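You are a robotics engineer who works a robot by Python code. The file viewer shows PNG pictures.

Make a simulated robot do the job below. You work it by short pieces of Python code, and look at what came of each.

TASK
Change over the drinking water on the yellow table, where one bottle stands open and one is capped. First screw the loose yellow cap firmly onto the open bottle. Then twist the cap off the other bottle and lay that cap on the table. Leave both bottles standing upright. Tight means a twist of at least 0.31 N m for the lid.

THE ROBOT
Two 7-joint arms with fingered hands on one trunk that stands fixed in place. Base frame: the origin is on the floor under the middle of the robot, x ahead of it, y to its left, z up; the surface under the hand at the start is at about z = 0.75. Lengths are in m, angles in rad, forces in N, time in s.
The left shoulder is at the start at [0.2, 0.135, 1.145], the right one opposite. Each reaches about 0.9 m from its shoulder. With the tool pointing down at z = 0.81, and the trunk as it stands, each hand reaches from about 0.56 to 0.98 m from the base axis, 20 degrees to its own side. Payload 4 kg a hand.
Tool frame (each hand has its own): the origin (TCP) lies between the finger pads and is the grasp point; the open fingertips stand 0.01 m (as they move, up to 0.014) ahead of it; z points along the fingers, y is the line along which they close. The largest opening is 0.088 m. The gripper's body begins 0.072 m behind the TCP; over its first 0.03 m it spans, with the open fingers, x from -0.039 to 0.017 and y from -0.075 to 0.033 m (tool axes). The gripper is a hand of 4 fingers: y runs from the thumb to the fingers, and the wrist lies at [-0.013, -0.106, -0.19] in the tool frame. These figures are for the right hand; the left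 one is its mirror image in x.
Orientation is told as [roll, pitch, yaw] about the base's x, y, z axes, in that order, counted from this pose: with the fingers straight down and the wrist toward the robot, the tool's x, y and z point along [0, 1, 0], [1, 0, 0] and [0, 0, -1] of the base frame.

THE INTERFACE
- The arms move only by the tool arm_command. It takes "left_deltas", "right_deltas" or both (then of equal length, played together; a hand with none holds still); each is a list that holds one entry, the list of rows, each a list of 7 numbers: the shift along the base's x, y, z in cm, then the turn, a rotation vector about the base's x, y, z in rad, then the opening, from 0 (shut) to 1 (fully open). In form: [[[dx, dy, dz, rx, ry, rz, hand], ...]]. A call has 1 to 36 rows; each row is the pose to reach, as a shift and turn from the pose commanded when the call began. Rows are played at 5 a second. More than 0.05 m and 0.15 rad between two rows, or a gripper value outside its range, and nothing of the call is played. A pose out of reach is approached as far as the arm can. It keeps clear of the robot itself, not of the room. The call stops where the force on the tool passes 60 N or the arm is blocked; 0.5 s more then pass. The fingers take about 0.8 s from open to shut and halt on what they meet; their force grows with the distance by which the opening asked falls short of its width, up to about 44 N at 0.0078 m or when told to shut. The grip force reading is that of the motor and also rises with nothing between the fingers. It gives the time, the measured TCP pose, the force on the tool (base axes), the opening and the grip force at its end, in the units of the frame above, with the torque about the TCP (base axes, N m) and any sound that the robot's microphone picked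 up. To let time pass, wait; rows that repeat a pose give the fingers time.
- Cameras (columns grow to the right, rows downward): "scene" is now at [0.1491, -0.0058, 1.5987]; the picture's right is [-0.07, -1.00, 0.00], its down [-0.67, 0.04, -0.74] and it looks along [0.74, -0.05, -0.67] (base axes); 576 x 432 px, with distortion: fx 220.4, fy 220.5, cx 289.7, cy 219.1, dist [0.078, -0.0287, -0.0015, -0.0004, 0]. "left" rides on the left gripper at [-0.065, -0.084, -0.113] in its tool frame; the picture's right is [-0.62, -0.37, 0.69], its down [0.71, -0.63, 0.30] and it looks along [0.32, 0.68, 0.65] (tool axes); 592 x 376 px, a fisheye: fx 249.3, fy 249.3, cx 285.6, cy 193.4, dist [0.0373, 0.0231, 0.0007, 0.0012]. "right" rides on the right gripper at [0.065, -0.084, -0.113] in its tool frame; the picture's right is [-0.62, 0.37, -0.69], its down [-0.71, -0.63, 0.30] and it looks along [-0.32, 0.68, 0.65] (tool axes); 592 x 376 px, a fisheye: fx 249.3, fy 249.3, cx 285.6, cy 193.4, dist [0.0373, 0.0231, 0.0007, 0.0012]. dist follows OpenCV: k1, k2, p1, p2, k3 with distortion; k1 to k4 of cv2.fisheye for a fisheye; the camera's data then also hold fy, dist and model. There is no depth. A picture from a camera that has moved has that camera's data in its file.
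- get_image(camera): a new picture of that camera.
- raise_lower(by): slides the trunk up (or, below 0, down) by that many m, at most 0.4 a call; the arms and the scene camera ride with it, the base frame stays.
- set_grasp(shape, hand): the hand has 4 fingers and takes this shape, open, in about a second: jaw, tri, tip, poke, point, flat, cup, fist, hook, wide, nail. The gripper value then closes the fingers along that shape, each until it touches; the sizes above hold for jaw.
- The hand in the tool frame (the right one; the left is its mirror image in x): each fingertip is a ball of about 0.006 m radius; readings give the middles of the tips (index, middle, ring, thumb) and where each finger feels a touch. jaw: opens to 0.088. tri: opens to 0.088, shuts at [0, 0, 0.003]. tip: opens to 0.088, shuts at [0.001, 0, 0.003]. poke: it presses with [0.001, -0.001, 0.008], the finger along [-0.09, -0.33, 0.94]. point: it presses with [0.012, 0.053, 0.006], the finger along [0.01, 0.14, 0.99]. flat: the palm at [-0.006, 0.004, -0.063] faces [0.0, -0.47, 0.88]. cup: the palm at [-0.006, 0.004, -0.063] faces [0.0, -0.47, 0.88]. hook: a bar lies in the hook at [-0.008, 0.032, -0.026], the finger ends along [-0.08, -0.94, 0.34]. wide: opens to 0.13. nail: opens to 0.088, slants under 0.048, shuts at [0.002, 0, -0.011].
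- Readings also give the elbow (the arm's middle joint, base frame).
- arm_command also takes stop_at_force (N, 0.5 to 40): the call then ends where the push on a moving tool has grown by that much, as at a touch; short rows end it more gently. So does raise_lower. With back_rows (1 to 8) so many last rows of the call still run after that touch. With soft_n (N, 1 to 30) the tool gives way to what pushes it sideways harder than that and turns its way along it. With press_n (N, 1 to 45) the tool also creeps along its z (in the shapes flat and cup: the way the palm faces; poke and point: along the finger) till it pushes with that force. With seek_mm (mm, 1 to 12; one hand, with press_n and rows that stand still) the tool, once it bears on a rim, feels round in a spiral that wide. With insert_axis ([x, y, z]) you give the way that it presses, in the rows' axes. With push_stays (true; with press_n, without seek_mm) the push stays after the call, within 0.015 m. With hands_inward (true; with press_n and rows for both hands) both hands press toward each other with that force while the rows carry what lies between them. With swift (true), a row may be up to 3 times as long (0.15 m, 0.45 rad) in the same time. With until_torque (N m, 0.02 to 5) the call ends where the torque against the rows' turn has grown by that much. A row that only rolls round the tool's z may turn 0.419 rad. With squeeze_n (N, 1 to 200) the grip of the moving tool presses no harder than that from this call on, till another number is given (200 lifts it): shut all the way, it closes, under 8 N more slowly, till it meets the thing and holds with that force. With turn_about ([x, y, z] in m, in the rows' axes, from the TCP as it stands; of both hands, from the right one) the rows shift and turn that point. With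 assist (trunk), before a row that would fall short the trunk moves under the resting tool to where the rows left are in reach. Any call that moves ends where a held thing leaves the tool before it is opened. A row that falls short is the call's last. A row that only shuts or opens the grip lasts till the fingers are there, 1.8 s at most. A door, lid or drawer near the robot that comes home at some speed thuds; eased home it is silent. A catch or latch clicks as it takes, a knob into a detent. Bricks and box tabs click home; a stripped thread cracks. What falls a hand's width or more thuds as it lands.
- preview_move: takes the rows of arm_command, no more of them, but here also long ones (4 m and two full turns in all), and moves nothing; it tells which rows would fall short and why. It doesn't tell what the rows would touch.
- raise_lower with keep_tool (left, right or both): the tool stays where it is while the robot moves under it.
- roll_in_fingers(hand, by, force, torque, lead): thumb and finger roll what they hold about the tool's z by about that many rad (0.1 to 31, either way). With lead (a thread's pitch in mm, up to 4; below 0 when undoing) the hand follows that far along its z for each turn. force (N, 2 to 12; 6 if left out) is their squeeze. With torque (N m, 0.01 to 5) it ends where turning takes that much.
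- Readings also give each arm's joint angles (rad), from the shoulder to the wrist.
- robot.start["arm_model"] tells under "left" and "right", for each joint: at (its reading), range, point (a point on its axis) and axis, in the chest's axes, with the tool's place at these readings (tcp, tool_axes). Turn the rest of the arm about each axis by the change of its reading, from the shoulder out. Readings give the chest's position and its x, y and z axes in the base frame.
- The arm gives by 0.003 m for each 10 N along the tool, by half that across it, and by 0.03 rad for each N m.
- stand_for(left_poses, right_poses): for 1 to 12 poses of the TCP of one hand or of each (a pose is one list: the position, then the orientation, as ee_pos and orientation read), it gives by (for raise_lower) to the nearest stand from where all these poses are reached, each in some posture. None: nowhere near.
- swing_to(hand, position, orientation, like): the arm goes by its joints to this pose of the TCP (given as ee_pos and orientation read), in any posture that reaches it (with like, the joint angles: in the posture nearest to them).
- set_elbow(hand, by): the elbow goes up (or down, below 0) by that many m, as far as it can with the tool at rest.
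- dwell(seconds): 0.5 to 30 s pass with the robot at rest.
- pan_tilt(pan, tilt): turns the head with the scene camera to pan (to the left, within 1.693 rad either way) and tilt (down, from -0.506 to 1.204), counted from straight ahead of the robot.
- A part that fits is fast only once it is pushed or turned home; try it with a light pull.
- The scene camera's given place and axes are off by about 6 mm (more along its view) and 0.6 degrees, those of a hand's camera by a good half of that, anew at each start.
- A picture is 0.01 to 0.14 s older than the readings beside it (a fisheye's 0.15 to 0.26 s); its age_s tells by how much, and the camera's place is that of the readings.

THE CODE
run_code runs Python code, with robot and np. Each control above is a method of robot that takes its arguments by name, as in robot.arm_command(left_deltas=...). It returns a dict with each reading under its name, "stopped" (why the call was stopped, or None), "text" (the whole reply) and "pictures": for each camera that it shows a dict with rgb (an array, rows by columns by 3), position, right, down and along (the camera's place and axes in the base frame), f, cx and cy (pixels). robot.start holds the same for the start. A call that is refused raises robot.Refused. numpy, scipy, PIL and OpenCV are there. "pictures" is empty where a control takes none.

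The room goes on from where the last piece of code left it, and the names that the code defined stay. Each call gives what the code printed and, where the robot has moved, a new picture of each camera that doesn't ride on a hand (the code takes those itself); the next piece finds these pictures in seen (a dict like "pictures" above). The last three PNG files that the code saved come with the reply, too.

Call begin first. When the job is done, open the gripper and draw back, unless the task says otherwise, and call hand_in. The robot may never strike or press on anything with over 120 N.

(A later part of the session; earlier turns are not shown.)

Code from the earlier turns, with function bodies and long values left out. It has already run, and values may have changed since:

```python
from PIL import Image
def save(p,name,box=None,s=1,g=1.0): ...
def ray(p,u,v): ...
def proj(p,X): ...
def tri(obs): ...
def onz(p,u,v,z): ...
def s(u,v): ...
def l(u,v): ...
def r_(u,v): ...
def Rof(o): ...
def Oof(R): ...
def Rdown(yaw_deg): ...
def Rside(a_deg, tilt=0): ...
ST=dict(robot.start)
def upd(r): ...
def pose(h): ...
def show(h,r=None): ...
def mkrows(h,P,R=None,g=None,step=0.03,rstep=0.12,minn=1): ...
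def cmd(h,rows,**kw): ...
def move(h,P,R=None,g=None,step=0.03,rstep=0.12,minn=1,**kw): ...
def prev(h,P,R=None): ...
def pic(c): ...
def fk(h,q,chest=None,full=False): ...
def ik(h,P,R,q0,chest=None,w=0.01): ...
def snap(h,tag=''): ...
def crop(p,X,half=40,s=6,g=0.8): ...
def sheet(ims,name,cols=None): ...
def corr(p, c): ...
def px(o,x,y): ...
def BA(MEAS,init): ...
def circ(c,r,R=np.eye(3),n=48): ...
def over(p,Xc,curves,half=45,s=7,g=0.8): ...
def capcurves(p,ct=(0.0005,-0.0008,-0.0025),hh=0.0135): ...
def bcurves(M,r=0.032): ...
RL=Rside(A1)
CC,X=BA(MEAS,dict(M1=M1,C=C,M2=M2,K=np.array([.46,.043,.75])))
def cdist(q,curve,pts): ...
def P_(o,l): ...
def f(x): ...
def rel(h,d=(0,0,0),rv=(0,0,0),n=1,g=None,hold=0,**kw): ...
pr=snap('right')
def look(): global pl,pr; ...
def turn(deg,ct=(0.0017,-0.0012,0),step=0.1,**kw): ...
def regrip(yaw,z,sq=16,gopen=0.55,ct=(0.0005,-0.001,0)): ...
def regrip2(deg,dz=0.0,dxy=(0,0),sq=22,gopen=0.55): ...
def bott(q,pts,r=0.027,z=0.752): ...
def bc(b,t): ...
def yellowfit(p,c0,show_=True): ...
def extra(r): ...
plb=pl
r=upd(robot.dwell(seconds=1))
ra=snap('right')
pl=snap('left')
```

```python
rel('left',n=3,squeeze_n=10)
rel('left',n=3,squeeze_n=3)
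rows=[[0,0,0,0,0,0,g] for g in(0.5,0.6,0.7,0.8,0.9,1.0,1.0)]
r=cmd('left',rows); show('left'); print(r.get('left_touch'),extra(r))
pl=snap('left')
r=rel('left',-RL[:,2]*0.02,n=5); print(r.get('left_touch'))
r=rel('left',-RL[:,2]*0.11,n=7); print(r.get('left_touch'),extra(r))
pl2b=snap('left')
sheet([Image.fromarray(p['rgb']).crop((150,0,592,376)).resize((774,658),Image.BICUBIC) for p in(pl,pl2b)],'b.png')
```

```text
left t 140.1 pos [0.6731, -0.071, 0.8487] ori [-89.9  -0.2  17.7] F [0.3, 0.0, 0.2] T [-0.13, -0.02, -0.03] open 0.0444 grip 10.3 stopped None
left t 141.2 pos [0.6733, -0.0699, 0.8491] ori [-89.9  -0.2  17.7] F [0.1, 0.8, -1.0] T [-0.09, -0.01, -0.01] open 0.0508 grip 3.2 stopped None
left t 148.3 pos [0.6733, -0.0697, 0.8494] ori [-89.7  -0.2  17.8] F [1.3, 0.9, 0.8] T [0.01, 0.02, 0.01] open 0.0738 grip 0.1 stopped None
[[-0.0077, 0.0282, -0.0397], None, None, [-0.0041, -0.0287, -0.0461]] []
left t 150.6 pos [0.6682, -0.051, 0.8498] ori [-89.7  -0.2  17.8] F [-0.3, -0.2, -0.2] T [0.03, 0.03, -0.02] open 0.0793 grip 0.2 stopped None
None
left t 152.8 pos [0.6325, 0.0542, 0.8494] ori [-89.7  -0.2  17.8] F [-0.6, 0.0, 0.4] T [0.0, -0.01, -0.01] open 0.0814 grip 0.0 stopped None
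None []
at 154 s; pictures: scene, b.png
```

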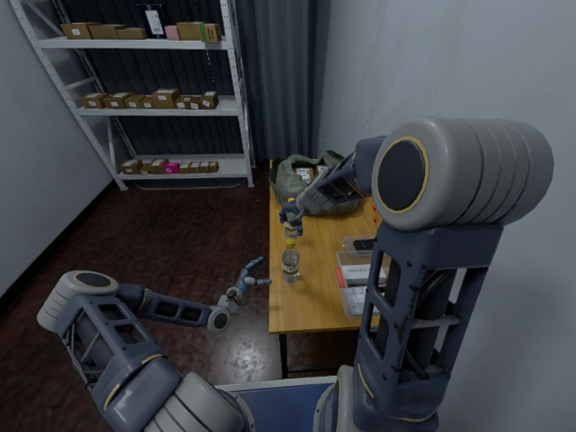

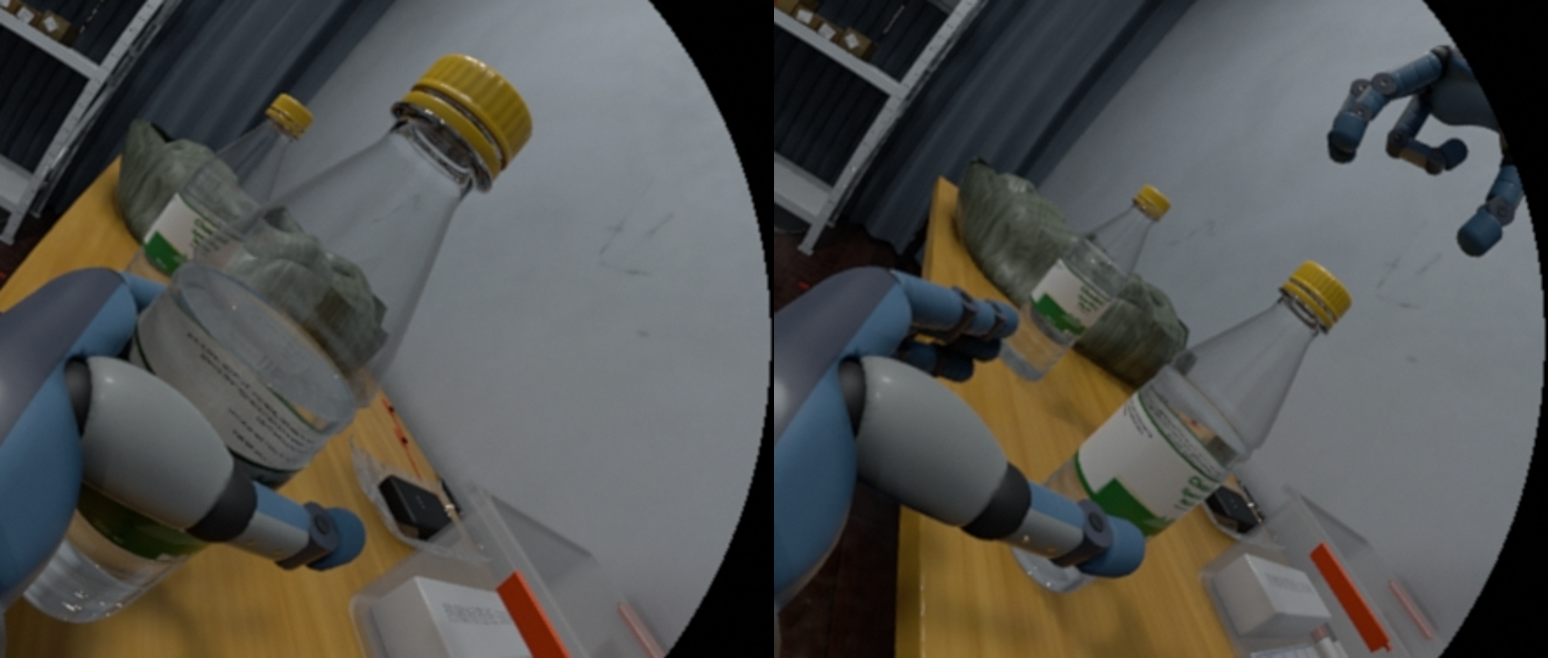

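```python
rel('left',n=2,squeeze_n=20)
M2=np.array([0.883,-0.060,0.968])
prev('right',[0.883,-0.060,1.02],Rdown(0))
move('right',[0.883,-0.060,1.03],Rdown(35),step=0.025)
prev('right',[0.883,-0.060,0.964],Rdown(-30)); prev('right',[0.883,-0.060,0.964],Rdown(90))
VS=[]
for y in(80,25,-30):
    move('right',[0.883,-0.060,1.005],Rdown(y)); print(ST['right_joint angles'],ST['right_elbow'])
    VS.append(snap('right'))
sheet([yellowfit(p,M2) for p in VS],'a.png')
for p in VS: print(crop(corr(p,CC['right']),M2,40,8)[1])
```

```text
left t 156.1 pos [0.6326, 0.054, 0.8494] ori [-89.8  -0.2  17.8] F [-0.4, -0.8, -0.7] T [-0.02, -0.04, 0.02] open 0.0814 grip 0.2 stopped None
every row is in reach
right fingertips at the last pose, as now bent (base frame): [[0.92, -0.052, 1.017], [0.921, -0.066, 1.017], [0.878, -0.08, 1.066], [0.846, -0.059, 1.017]]
right t 158.8 pos [0.8841, -0.0583, 1.0283] ori [-0.2 -0.3 34.8] F [0.0, -0.7, -0.6] T [0.01, -0.01, -0.02] open 0.0612 grip 0.1 stopped None
every row is in reach
right fingertips at the last pose, as now bent (base frame): [[0.917, -0.073, 0.962], [0.911, -0.085, 0.962], [0.867, -0.076, 1.011], [0.85, -0.042, 0.963]]
right hand would fall short: row 8, 9 (row 8: the arm is stretched; short by 0.003 m and 0.052 rad; no clear posture reaches the last pose from here; it does with the tool turned by [0.0, -0.524, 0.0] rad about the base axes; with assist the robot looks for a place from which the rows are in reach)
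right fingertips at the last pose, as now bent (base frame): [[0.876, -0.025, 0.962], [0.89, -0.024, 0.962], [0.904, -0.067, 1.011], [0.883, -0.099, 0.963]]
right t 161.3 pos [0.8827, -0.061, 1.0059] ori [ 0.   0.2 78.7] F [0.0, 0.9, -0.4] T [0.02, 0.01, -0.01] open 0.0612 grip 0.0 stopped None
[0.073, 1.3, 0.264, 0.201, 0.377, 1.524, -1.384] [0.5577, -0.1476, 1.138]
right t 164.3 pos [0.8824, -0.0603, 1.0063] ori [-0.1 -0.3 24.6] F [-0.2, -0.5, 0.5] T [0.01, 0.04, -0.01] open 0.0612 grip 0.1 stopped None
[-0.019, 0.801, 0.024, 1.216, 0.431, 0.553, -0.702] [0.4872, -0.1304, 1.2998]
right t 167.0 pos [0.8837, -0.0588, 1.0038] ori [  0.3  -0.1 -29.7] F [-0.3, 0.9, -0.2] T [0.03, -0.01, 0.01] open 0.0612 grip 0.0 stopped None
[-0.592, 0.948, -0.798, 1.187, 0.333, 0.663, 0.538] [0.4678, 0.0131, 1.2688]
(200, 203, 8)
(198, 206, 8)
(202, 208, 8)
at 168 s; pictures: scene, a.png
```

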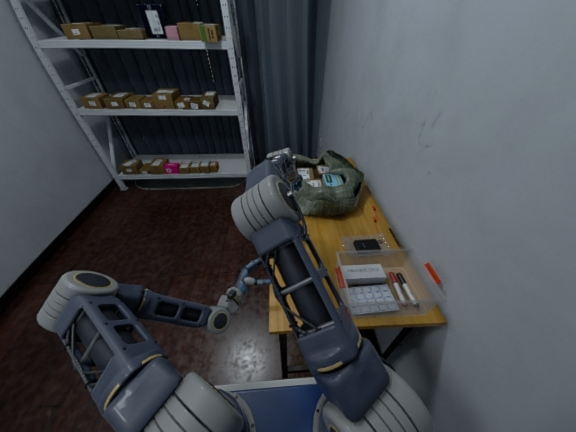

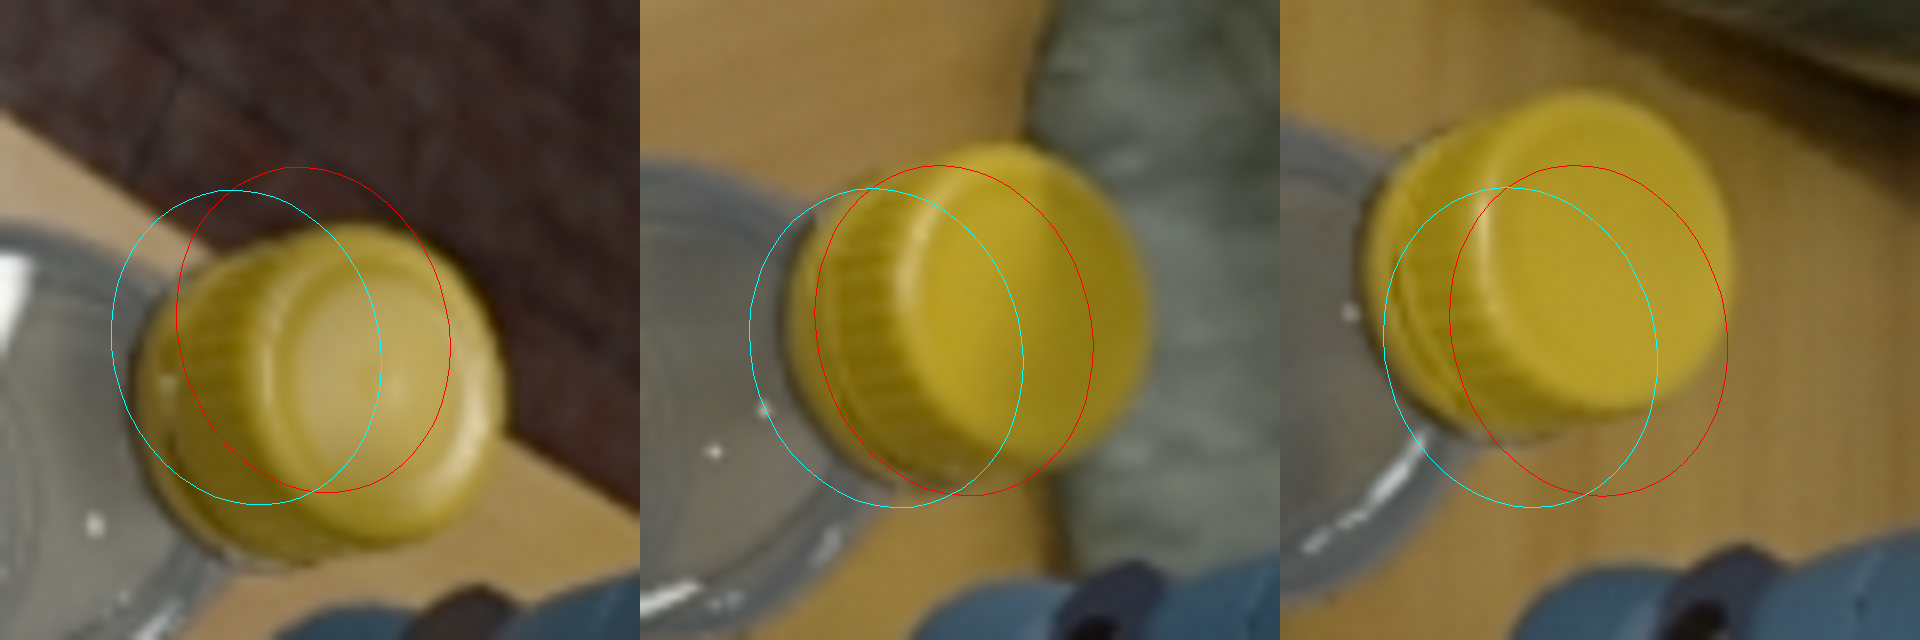

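```python
ob=[(VS[0],px((200,203,8),378,387)),(VS[1],px((198,206,8),380,305)),(VS[2],px((202,208,8),323,250))]
M2,e=tri([(corr(p,CC['right']),*uv) for p,uv in ob]); print(M2,e)
for p,uv in ob: print(onz(corr(p,CC['right']),*uv,0.968))
move('right',[M2[0],M2[1],1.03],Rdown(10))
B2=np.array([M2[0],M2[1],0.865]); RL=Rside(-68)
Ppre=B2-RL[:,2]*0.11; print(Ppre)
prev('left',B2+RL[:,2]*0.022,RL)
move('left',[0.66,0.09,0.865],RL,step=0.02)
move('left',[Ppre[0]-0.015,0.09,0.865],RL,step=0.025)
move('left',Ppre,RL,step=0.02); print(ST['left_joint angles'],ST['left_elbow'],ST['left_fingertips'])
pl1=snap('left'); save(pl1,'a.png',None,2,0.8)
```

```text
[ 0.8910925  -0.06118362  0.96564127] [0.0004, 0.0001, 0.0003]
[ 0.89016424 -0.06232175  0.968     ]
[ 0.88932292 -0.06067664  0.968     ]
[ 0.88999035 -0.05956172  0.968     ]
right t 171.4 pos [0.8908, -0.0612, 1.0303] ori [-0.2  0.3 10.1] F [0.5, 0.5, -1.0] T [0.01, 0.0, -0.01] open 0.0612 grip 0.1 stopped None
[0.84988578 0.04080661 0.865     ]
every row is in reach
left fingertips at the last pose, as now bent (base frame): [[0.948, -0.066, 0.87], [0.947, -0.067, 0.856], [0.947, -0.064, 0.841], [0.855, -0.102, 0.865]]
left t 173.1 pos [0.6603, 0.0886, 0.8652] ori [-90.    0.2  22. ] F [0.0, 0.5, 0.6] T [-0.02, -0.04, -0.03] open 0.0814 grip 0.1 stopped None
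left t 175.1 pos [0.836, 0.0899, 0.8639] ori [-90.2   0.2  21.9] F [0.1, 1.2, -0.1] T [0.03, 0.01, -0.01] open 0.0814 grip 0.1 stopped None
left t 176.3 pos [0.8489, 0.0412, 0.8665] ori [-89.8  -0.4  21.9] F [0.6, 0.3, -0.8] T [-0.01, -0.02, -0.03] open 0.0814 grip 0.0 stopped None
[0.658, 1.513, 0.813, 1.592, -1.031, -0.819, 1.222] [0.5012, 0.3335, 1.0714] [[-0.0052, 0.0503, 0.0024], [0.0088, 0.0495, 0.0028], [0.0246, 0.0503, -0.0005], [-0.0006, -0.0497, 0.0004]]
at 177 s; pictures: scene, a.png
```

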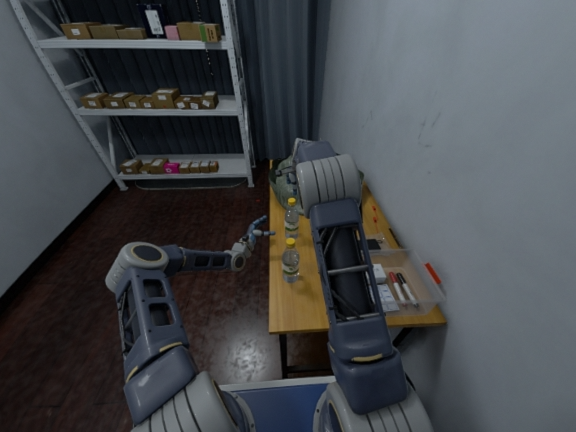

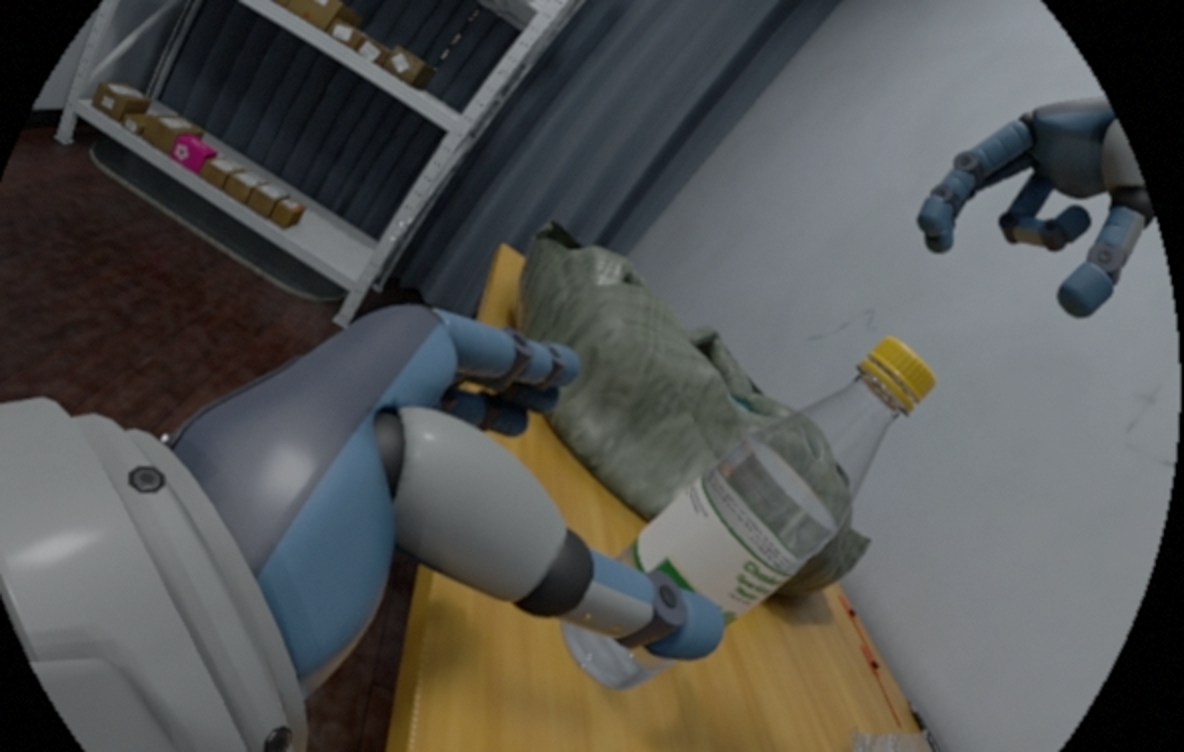

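```python
r=upd(robot.set_grasp(shape='jaw',hand='left')); show('left'); print(ST['left_fingertips'])
M2=np.array([0.8905,-0.061,0.967]); B2=np.array([M2[0],M2[1],0.865])
r=move('left',B2-RL[:,2]*0.03,RL,step=0.015); print(r.get('left_touch'))
P,R=pose('left'); print('bottle in tool',R.T@(B2-P))
r=move('left',B2+RL[:,2]*0.012,RL,step=0.005,stop_at_force=2); print(r.get('left_touch'))
P,R=pose('left'); print('bottle in tool',R.T@(B2-P))
pl2=snap('left'); save(pl2,'a.png',None,2,0.8)
sheet([over(p,M2,[circ(M2-[0,0,.001],0.015),circ(M2-[0,0,0.0135],0.015)],40,7) for p in(pl1,pl2)],'b.png')
```

```text
left t 180.0 pos [0.8484, 0.0395, 0.8639] ori [-89.8  -0.3  21.9] F [0.0, 0.6, 0.1] T [0.01, 0.04, 0.0] open 0.0814 grip 0.1 stopped None
[[-0.0052, 0.0503, 0.0024], [0.0088, 0.0495, 0.0028], [0.0246, 0.0503, -0.0005], [-0.0006, -0.0497, 0.0004]]
left t 181.8 pos [0.881, -0.031, 0.8651] ori [-90.    0.2  21.8] F [-0.6, 0.3, 0.6] T [0.04, 0.02, 0.01] open 0.0814 grip 0.0 stopped None
None
bottle in tool [ 0.00011574 -0.00233626  0.03138134]
left t 184.2 pos [0.8952, -0.0721, 0.8671] ori [-90.2   0.   22.3] F [0.4, -0.8, 0.6] T [0.01, 0.0, 0.01] open 0.0814 grip 0.0 stopped None
None
bottle in tool [ 0.00206137 -0.00012698 -0.01206004]
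at 185 s; pictures: scene, a.png, b.png
```

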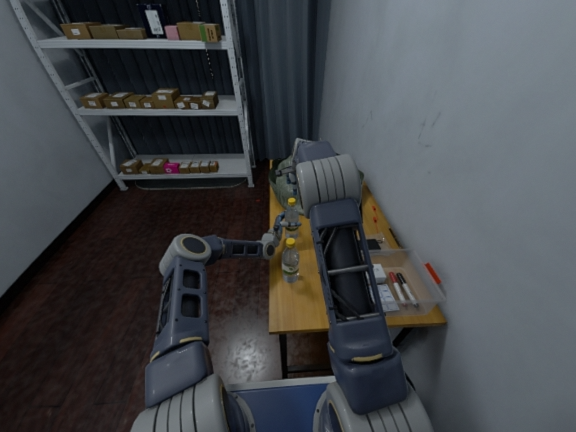

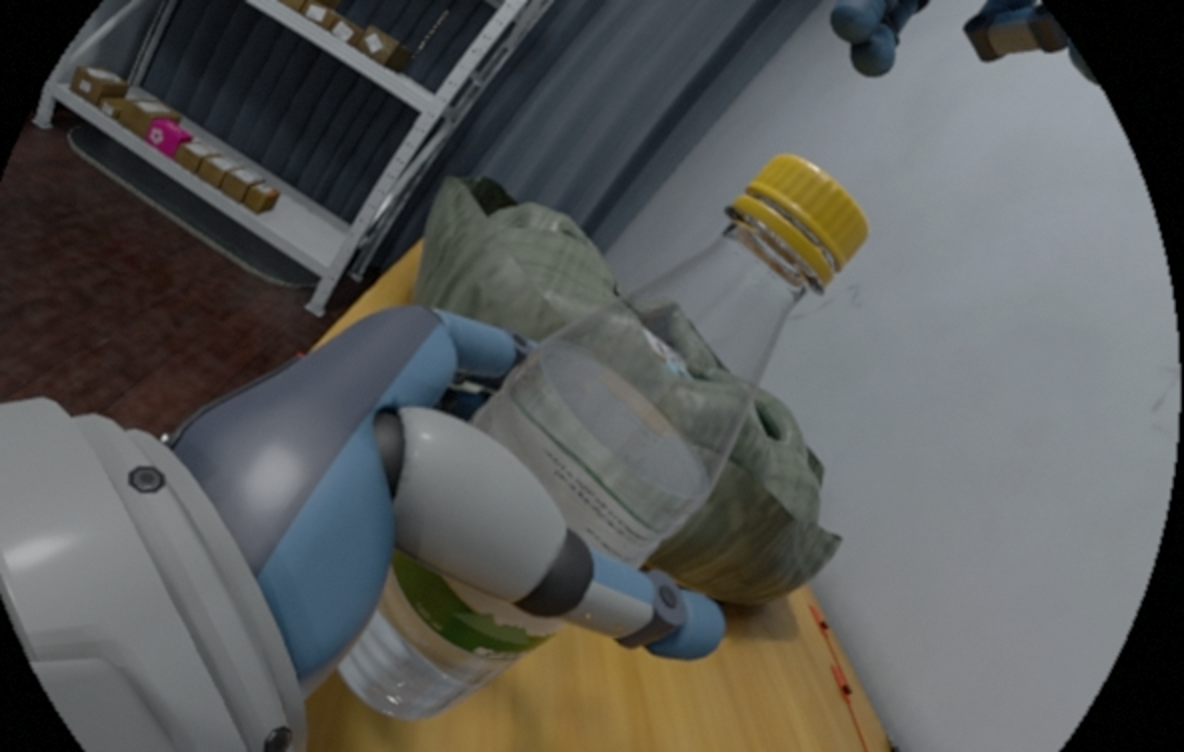

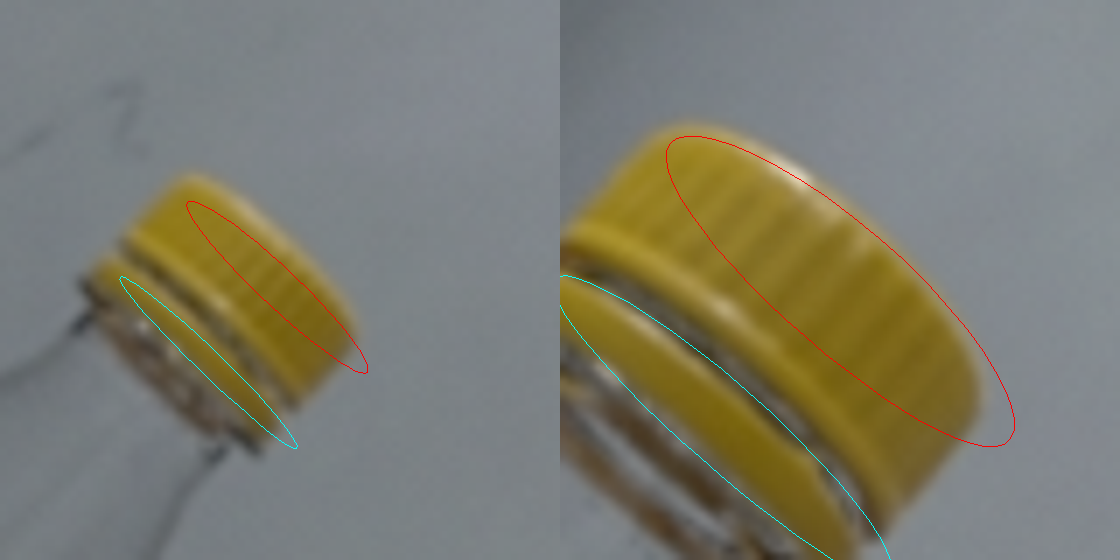

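```python
r=rel('left',RL[:,2]*0.008+np.array([0,0,-0.001]),n=4,stop_at_force=2); print(r.get('left_touch'))
r=rel('left',g=0.8,n=2); print(r.get('left_touch'))
r=rel('left',g=0.0,n=3,squeeze_n=4); print(r.get('left_touch'))
r=rel('left',g=0.0,n=4,squeeze_n=15); print(r.get('left_touch'))
r=rel('left',g=0.0,n=6,squeeze_n=30); print(r.get('left_touch'),r.get('left_mean force'))
pl3=snap('left')
r=upd(robot.dwell(seconds=3)); show('left'); print(r.get('left_touch'),r.get('left_mean force'))
pl4=snap('left')
sheet([Image.fromarray(p['rgb']).crop((150,0,500,376)).resize((612,658),Image.BICUBIC) for p in(pl2,pl3,pl4)],'b.png')
```

```text
left t 188.3 pos [0.8969, -0.0801, 0.8658] ori [-90.2  -0.1  22.5] F [0.6, 0.2, 0.4] T [0.01, 0.02, 0.04] open 0.0814 grip 0.1 stopped None
[[-0.0069, 0.0297, -0.031], None, None, None]
left t 189.8 pos [0.8966, -0.0804, 0.8656] ori [-90.2   0.1  22.5] F [0.7, 0.4, 0.5] T [-0.06, 0.05, 0.02] open 0.0582 grip 4.5 stopped None
[[-0.0073, 0.0332, -0.0261], None, None, [-0.0015, -0.0286, -0.0168]]
left t 191.7 pos [0.899, -0.0801, 0.8656] ori [-89.8  -0.1  22.4] F [-1.2, -1.1, 0.6] T [-0.03, 0.02, 0.02] open 0.0534 grip 4.5 stopped None
[[-0.0068, 0.0345, -0.0267], None, [0.0238, 0.0305, -0.0071], [-0.0011, -0.0286, -0.0185]]
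left t 192.7 pos [0.899, -0.0801, 0.8655] ori [-89.8   0.1  22.4] F [-0.8, -1.5, 0.3] T [-0.03, 0.08, 0.04] open 0.0444 grip 14.5 stopped None
[[-0.0065, 0.0339, -0.0232], [0.0095, 0.0239, -0.0003], [0.0225, 0.0282, -0.0061], [-0.0008, -0.0267, -0.0173]]
left t 193.9 pos [0.8991, -0.0801, 0.8655] ori [-89.8  -0.1  22.3] F [-0.8, -1.0, 0.3] T [-0.09, -0.03, 0.04] open 0.0405 grip 30.1 stopped None
[[-0.0071, 0.0329, -0.0213], [0.0086, 0.0241, 0.0003], [0.0227, 0.027, -0.0055], [-0.0005, -0.0263, -0.018]] [-0.46, -1.65, 0.92]
left t 196.9 pos [0.899, -0.0801, 0.8655] ori [-89.8  -0.1  22.5] F [-1.0, -1.1, 0.9] T [-0.11, 0.1, 0.04] open 0.0402 grip 29.6 stopped None
[[-0.0062, 0.0332, -0.0209], [0.0091, 0.0239, 0.0004], [0.0235, 0.0275, -0.0042], [0.0005, -0.0262, -0.0175]] [-0.89, -1.64, 0.79]
at 197 s; pictures: scene, b.png
```

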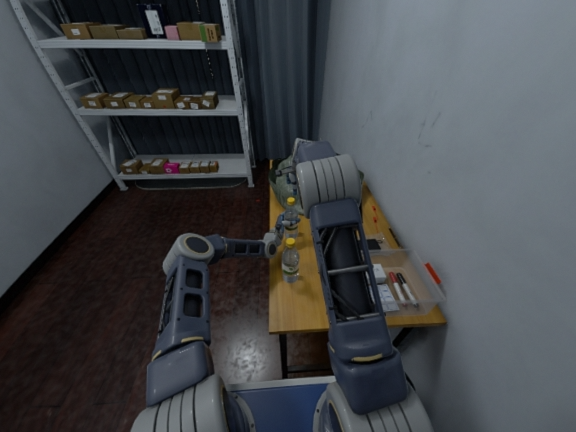

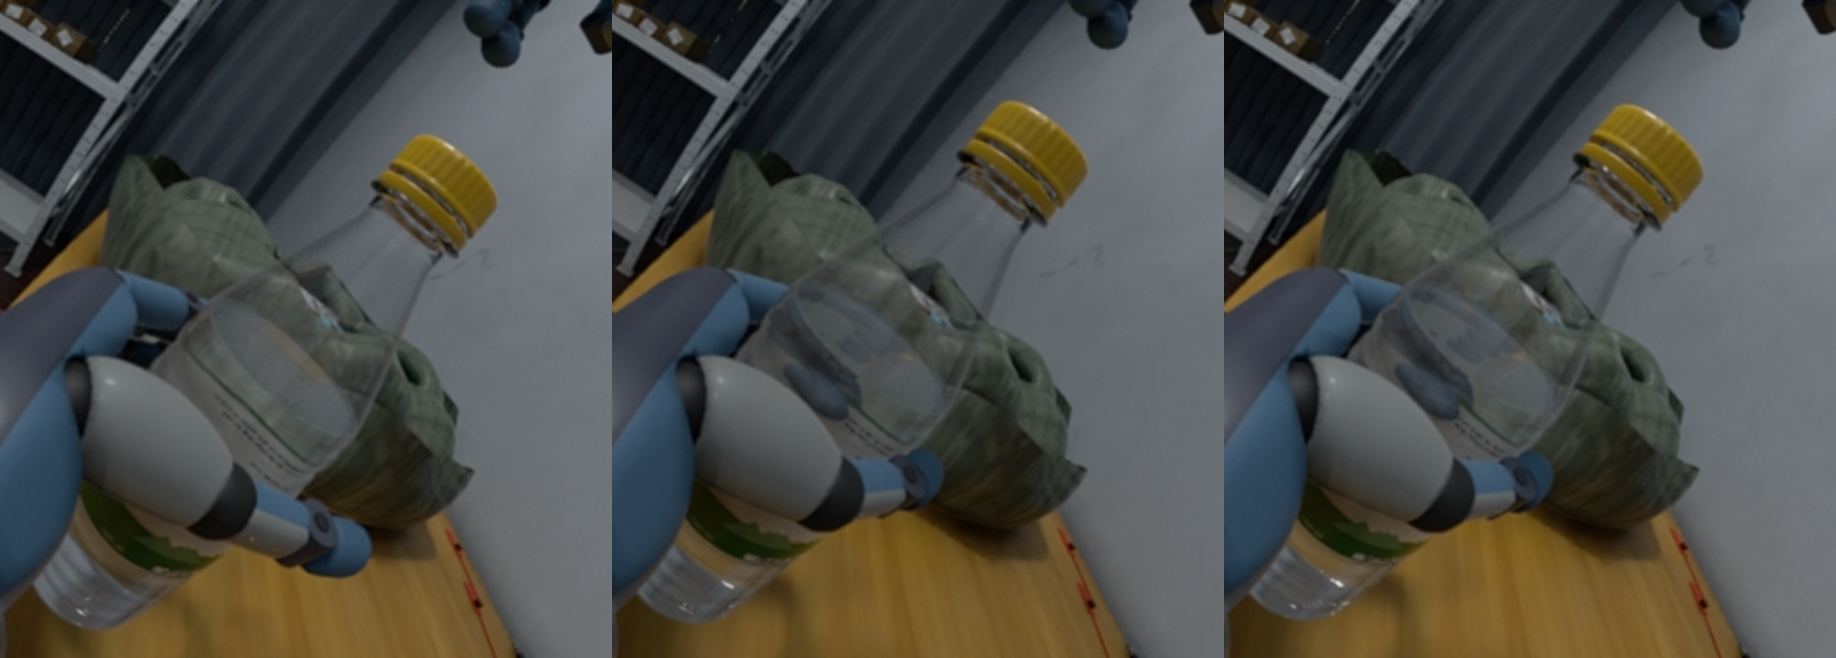

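```python
VS=[]
for y in(40,-25):
    move('right',[0.890,-0.060,0.998],Rdown(y),g=0.58); 
    VS.append(snap('right'))
print(ST['right_joint angles'],ST['right_elbow'],ST['left_elbow'])
M2=np.array([0.890,-0.060,0.967])
sheet([yellowfit(p,M2) for p in VS],'a.png')
for p in VS: print(crop(corr(p,CC['right']),M2,40,8)[1])
```

```text
right t 198.5 pos [0.8888, -0.061, 0.9997] ori [-0.1 -0.2 40.3] F [-0.4, 0.7, -0.7] T [0.01, 0.02, 0.02] open 0.0499 grip 0.1 stopped None
right t 200.9 pos [0.8898, -0.0582, 0.9979] ori [ -0.1  -0.1 -25.4] F [0.4, -0.4, 0.2] T [0.0, -0.01, -0.02] open 0.05 grip 0.1 stopped None
[-0.562, 0.956, -0.766, 1.169, 0.365, 0.637, 0.438] [0.4774, 0.0111, 1.2613] [0.5481, 0.2413, 1.0486]
(204, 204, 8)
(205, 207, 8)
at 201 s; pictures: scene, a.png
```

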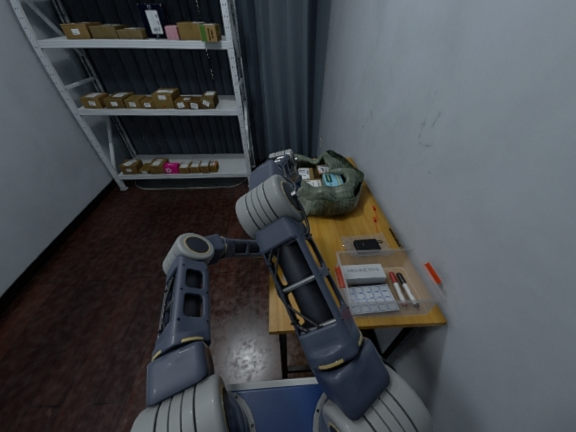

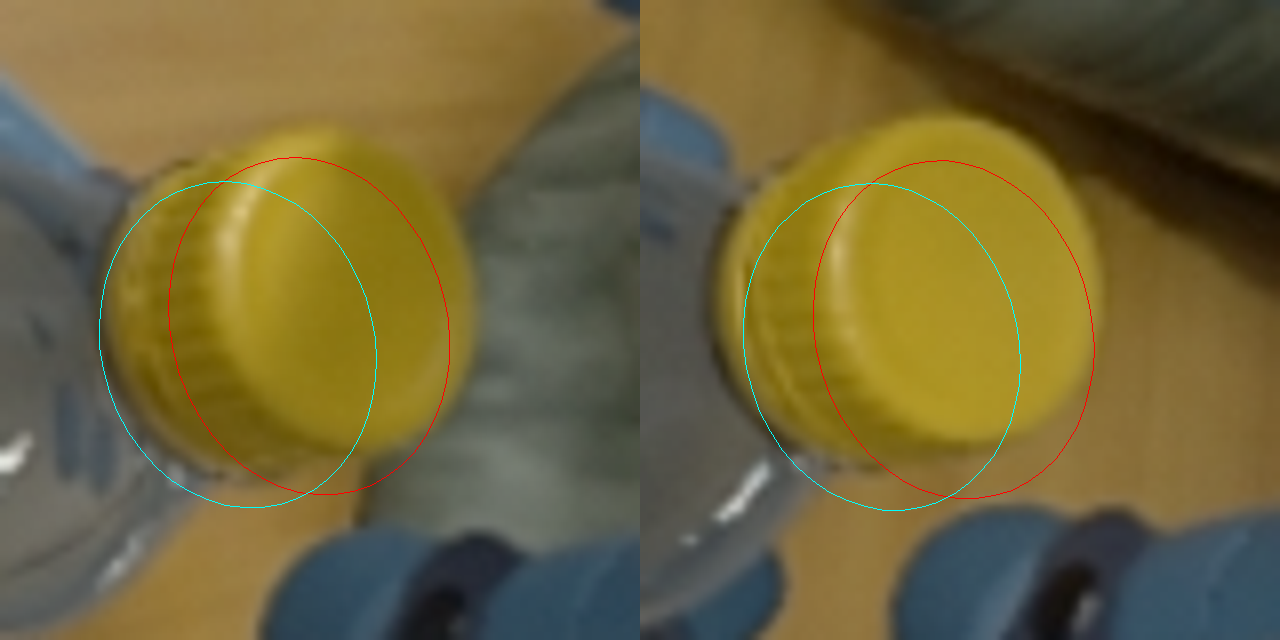

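```python
ob=[(VS[0],px((204,204,8),340,290)),(VS[1],px((205,207,8),322,276))]
M2,e=tri([(corr(p,CC['right']),*uv) for p,uv in ob]); print(M2,e)
for p,uv in ob: print(onz(corr(p,CC['right']),*uv,0.968))
P,R=pose('right')
r=rel('right',np.r_[M2[:2],0.9640]-P,n=8,hold=1); print(r.get('right_touch'))
LBOX=(340,35,460,155)
look()
```

```text
[ 0.89329566 -0.05785724  0.96742754] [0.0009, 0.0009]
[ 0.89187146 -0.05754966  0.968     ]
[ 0.89390208 -0.05815184  0.968     ]
right t 202.9 pos [0.8934, -0.0596, 0.9616] ori [ -0.2   0.  -25.3] F [-0.5, -0.6, 0.3] T [-0.01, 0.0, 0.01] open 0.05 grip 0.1 stopped None
None
at 203 s; pictures: scene, a.png
```

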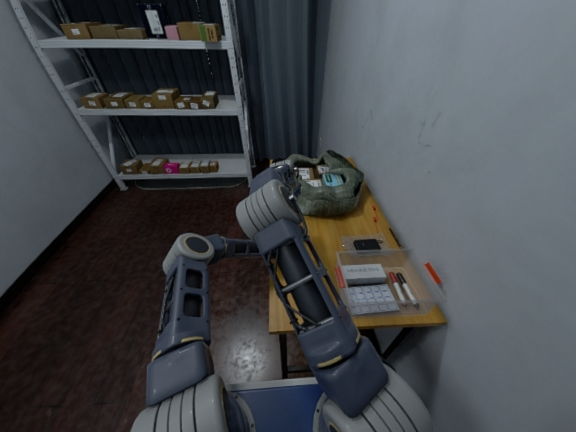

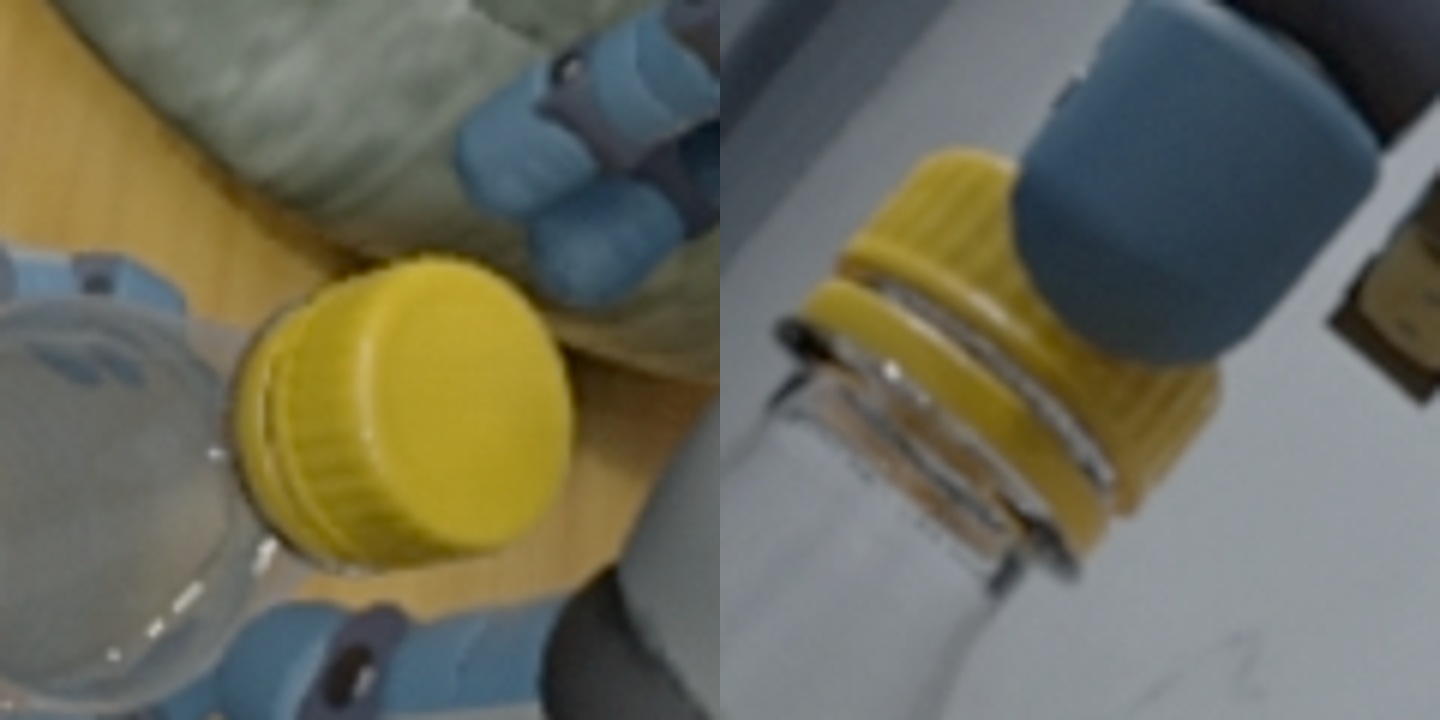

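```python
r=rel('right',g=0.42,n=1); print(r.get('right_touch'))
r=rel('right',g=0.33,n=2); print(ST['right_fingertips'],r.get('right_touch'),r.get('right_mean force'))
r=rel('right',g=0.27,n=4); print(ST['right_fingertips'],r.get('right_touch'),r.get('right_mean force'),r.get('left_mean force'))
look()
```

```text
right t 204.0 pos [0.894, -0.0579, 0.9623] ori [ -0.2  -0.1 -25.3] F [-0.5, 0.3, -0.6] T [0.02, 0.01, -0.01] open 0.0362 grip 0.1 stopped None
None
right t 205.1 pos [0.894, -0.0579, 0.9621] ori [ -0.2  -0.1 -25.3] F [0.4, -0.4, 0.4] T [0.02, 0.03, 0.0] open 0.0283 grip 0.1 stopped None
[[0.0072, 0.0211, 0.003], [-0.0075, 0.0204, 0.0039], [-0.0208, -0.006, -0.0459], [0.0, -0.0221, 0.0034]] None [-0.33, 0.06, -0.18]
right t 206.6 pos [0.8939, -0.0579, 0.962] ori [ -0.2  -0.1 -25.3] F [0.1, 0.0, 0.0] T [-0.01, 0.04, 0.01] open 0.0249 grip 3.9 stopped None
[[0.0081, 0.0188, 0.0029], [-0.007, 0.0183, 0.003], [-0.0207, -0.0055, -0.0536], [0.0006, -0.0194, 0.0031]] [[0.0059, 0.0162, 0.0036], [-0.0052, 0.0141, 0.0029], None, [-0.0003, -0.0147, 0.0034]] [-0.88, 0.28, -0.08] [1.42, -0.18, 0.37]
at 207 s; pictures: scene, a.png
```

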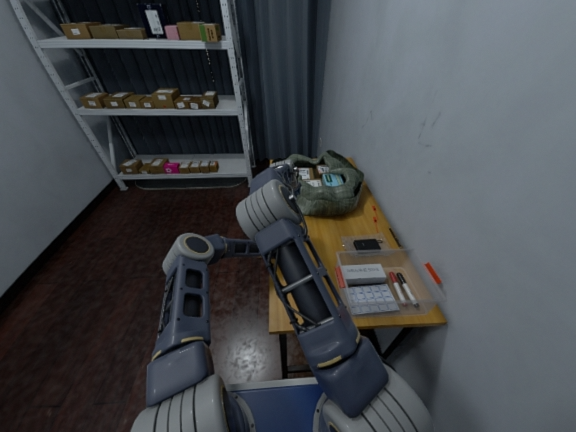

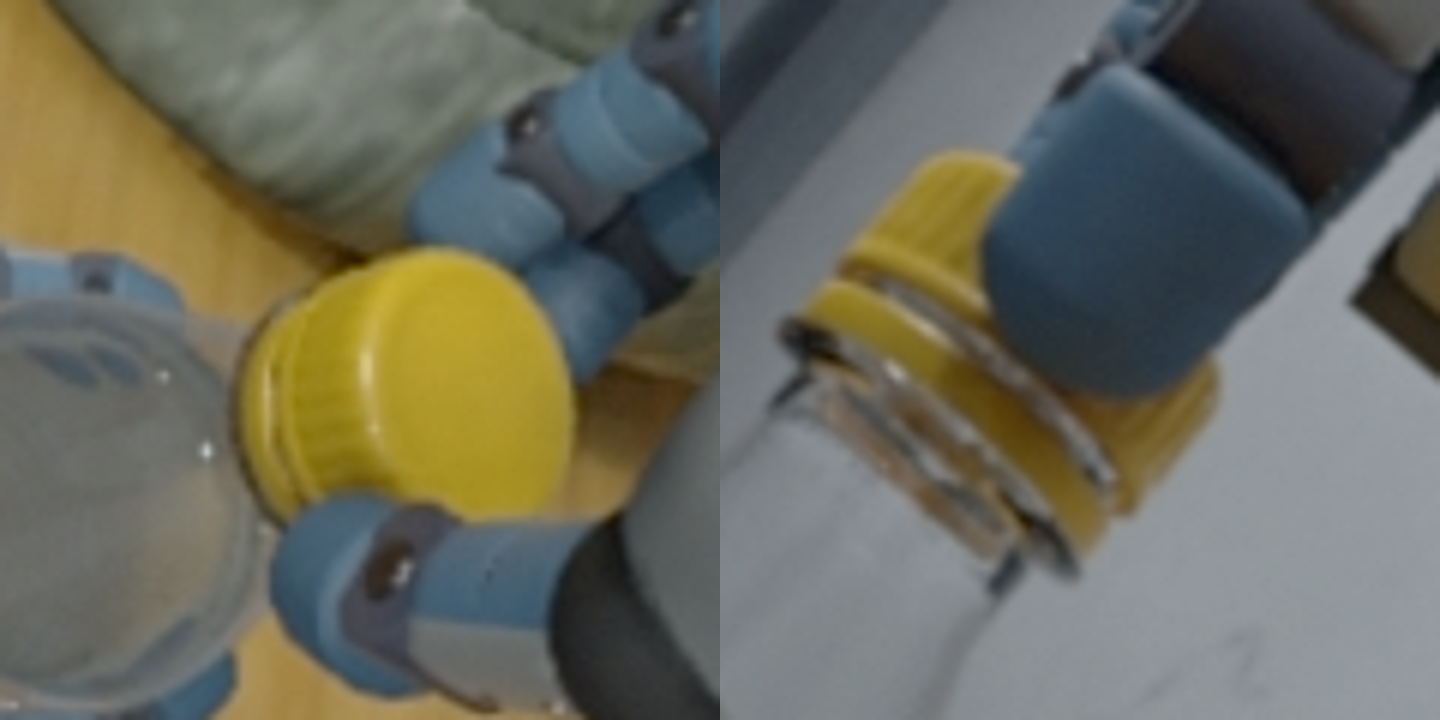

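```python
plb=pl; prb=pr
r=rel('right',g=0.0,n=2,squeeze_n=38); print(r.get('right_touch'))
for i in range(2):
    r=cmd('right',[[0,0,0,0,0,0.1*(k+1),0.0] for k in range(3)],until_torque=0.9)
    print(i,np.degrees(ST['right_orientation'][2]).round(1),ST['right_torque'],ST['right_contact_force'],ST['left_torque'],ST['right_opening'],ST['right_grasp_force'],r.get('right_touch'),extra(r))
    if r['stopped'] or ST['right_opening']<0.016: break
look()
```

```text
right t 207.8 pos [0.8926, -0.0574, 0.9629] ori [ -0.2   0.  -25.2] F [-0.8, 1.6, -0.3] T [0.03, 0.06, 0.04] open 0.0197 grip 38.3 stopped None
[[0.0012, 0.0158, 0.0032], [-0.006, 0.0153, 0.0041], None, [-0.0003, -0.0153, 0.0022]]
0 -8.5 [0.01, 0.08, -0.13] [-3.2, -1.3, -2.0] [-0.12, 0.01, 0.16] 0.0184 38.2 [[0.0061, 0.0163, 0.0026], [-0.0078, 0.0132, 0.0051], None, [0.0041, -0.0142, 0.0019]] []
1 8.3 [-0.04, 0.07, -0.5] [-1.5, -3.6, -2.2] [-0.14, 0.08, 0.48] 0.0169 38.2 [[0.0085, 0.0176, 0.0042], [-0.0053, 0.0136, 0.0045], None, [0.0055, -0.0125, 0.0021]] []
at 210 s; pictures: scene, a.png
```

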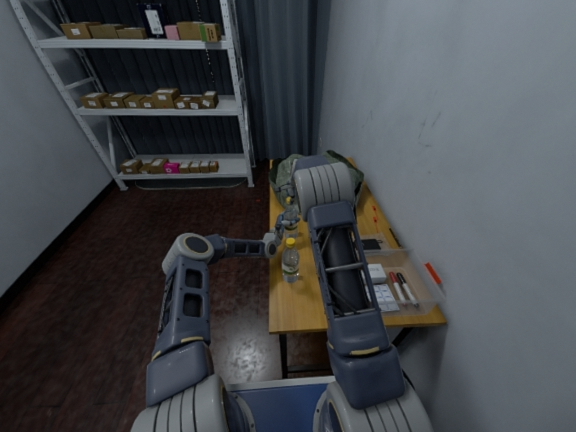

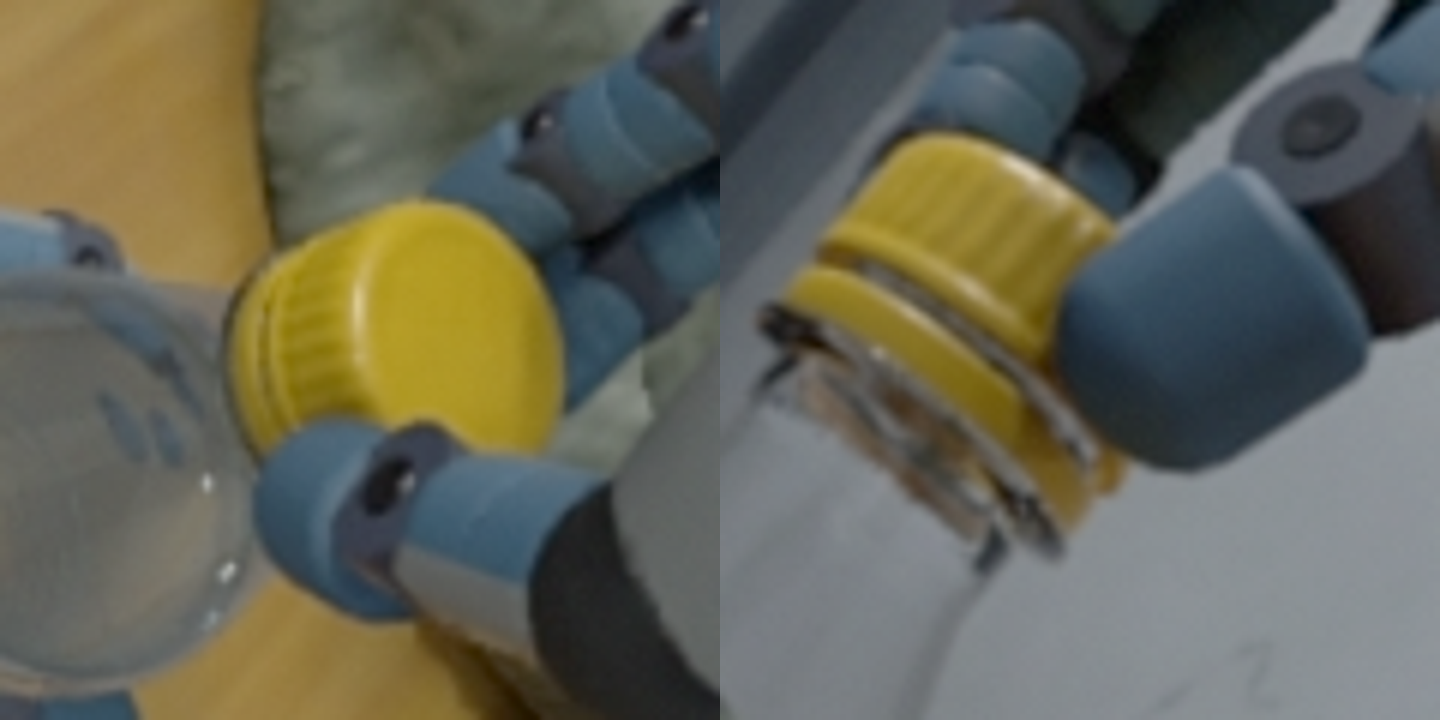

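```python
r=cmd('right',[[0,0,0,0,0,0.1*(k+1),0.0] for k in range(3)],until_torque=0.6)
print(np.degrees(ST['right_orientation'][2]).round(1),ST['right_torque'],ST['right_contact_force'],ST['left_torque'],ST['right_opening'],ST['right_grasp_force'],r.get('right_touch'),extra(r),r.get('left_touch'))
look()
sheet([Image.fromarray(p['rgb']).crop((150,0,500,376)).resize((612,658),Image.BICUBIC) for p in(plb,pl)],'b.png')
```

```text
20.5 [-0.01, 0.03, 0.0] [3.6, 2.3, 3.1] [0.1, -0.4, 0.14] 0.0038 32.7 [[0.0045, -0.0079, -0.0006], None, None, None] ['stopped in row 3 (right hand): the held thing left the tool; the commanded pose is now the measured one'] [[-0.0074, 0.0314, -0.0157], [0.0076, 0.0229, 0.0001], [0.0233, 0.0271, -0.0035], [0.0024, -0.0271, -0.0192]]
at 211 s; pictures: scene, a.png, b.png
```

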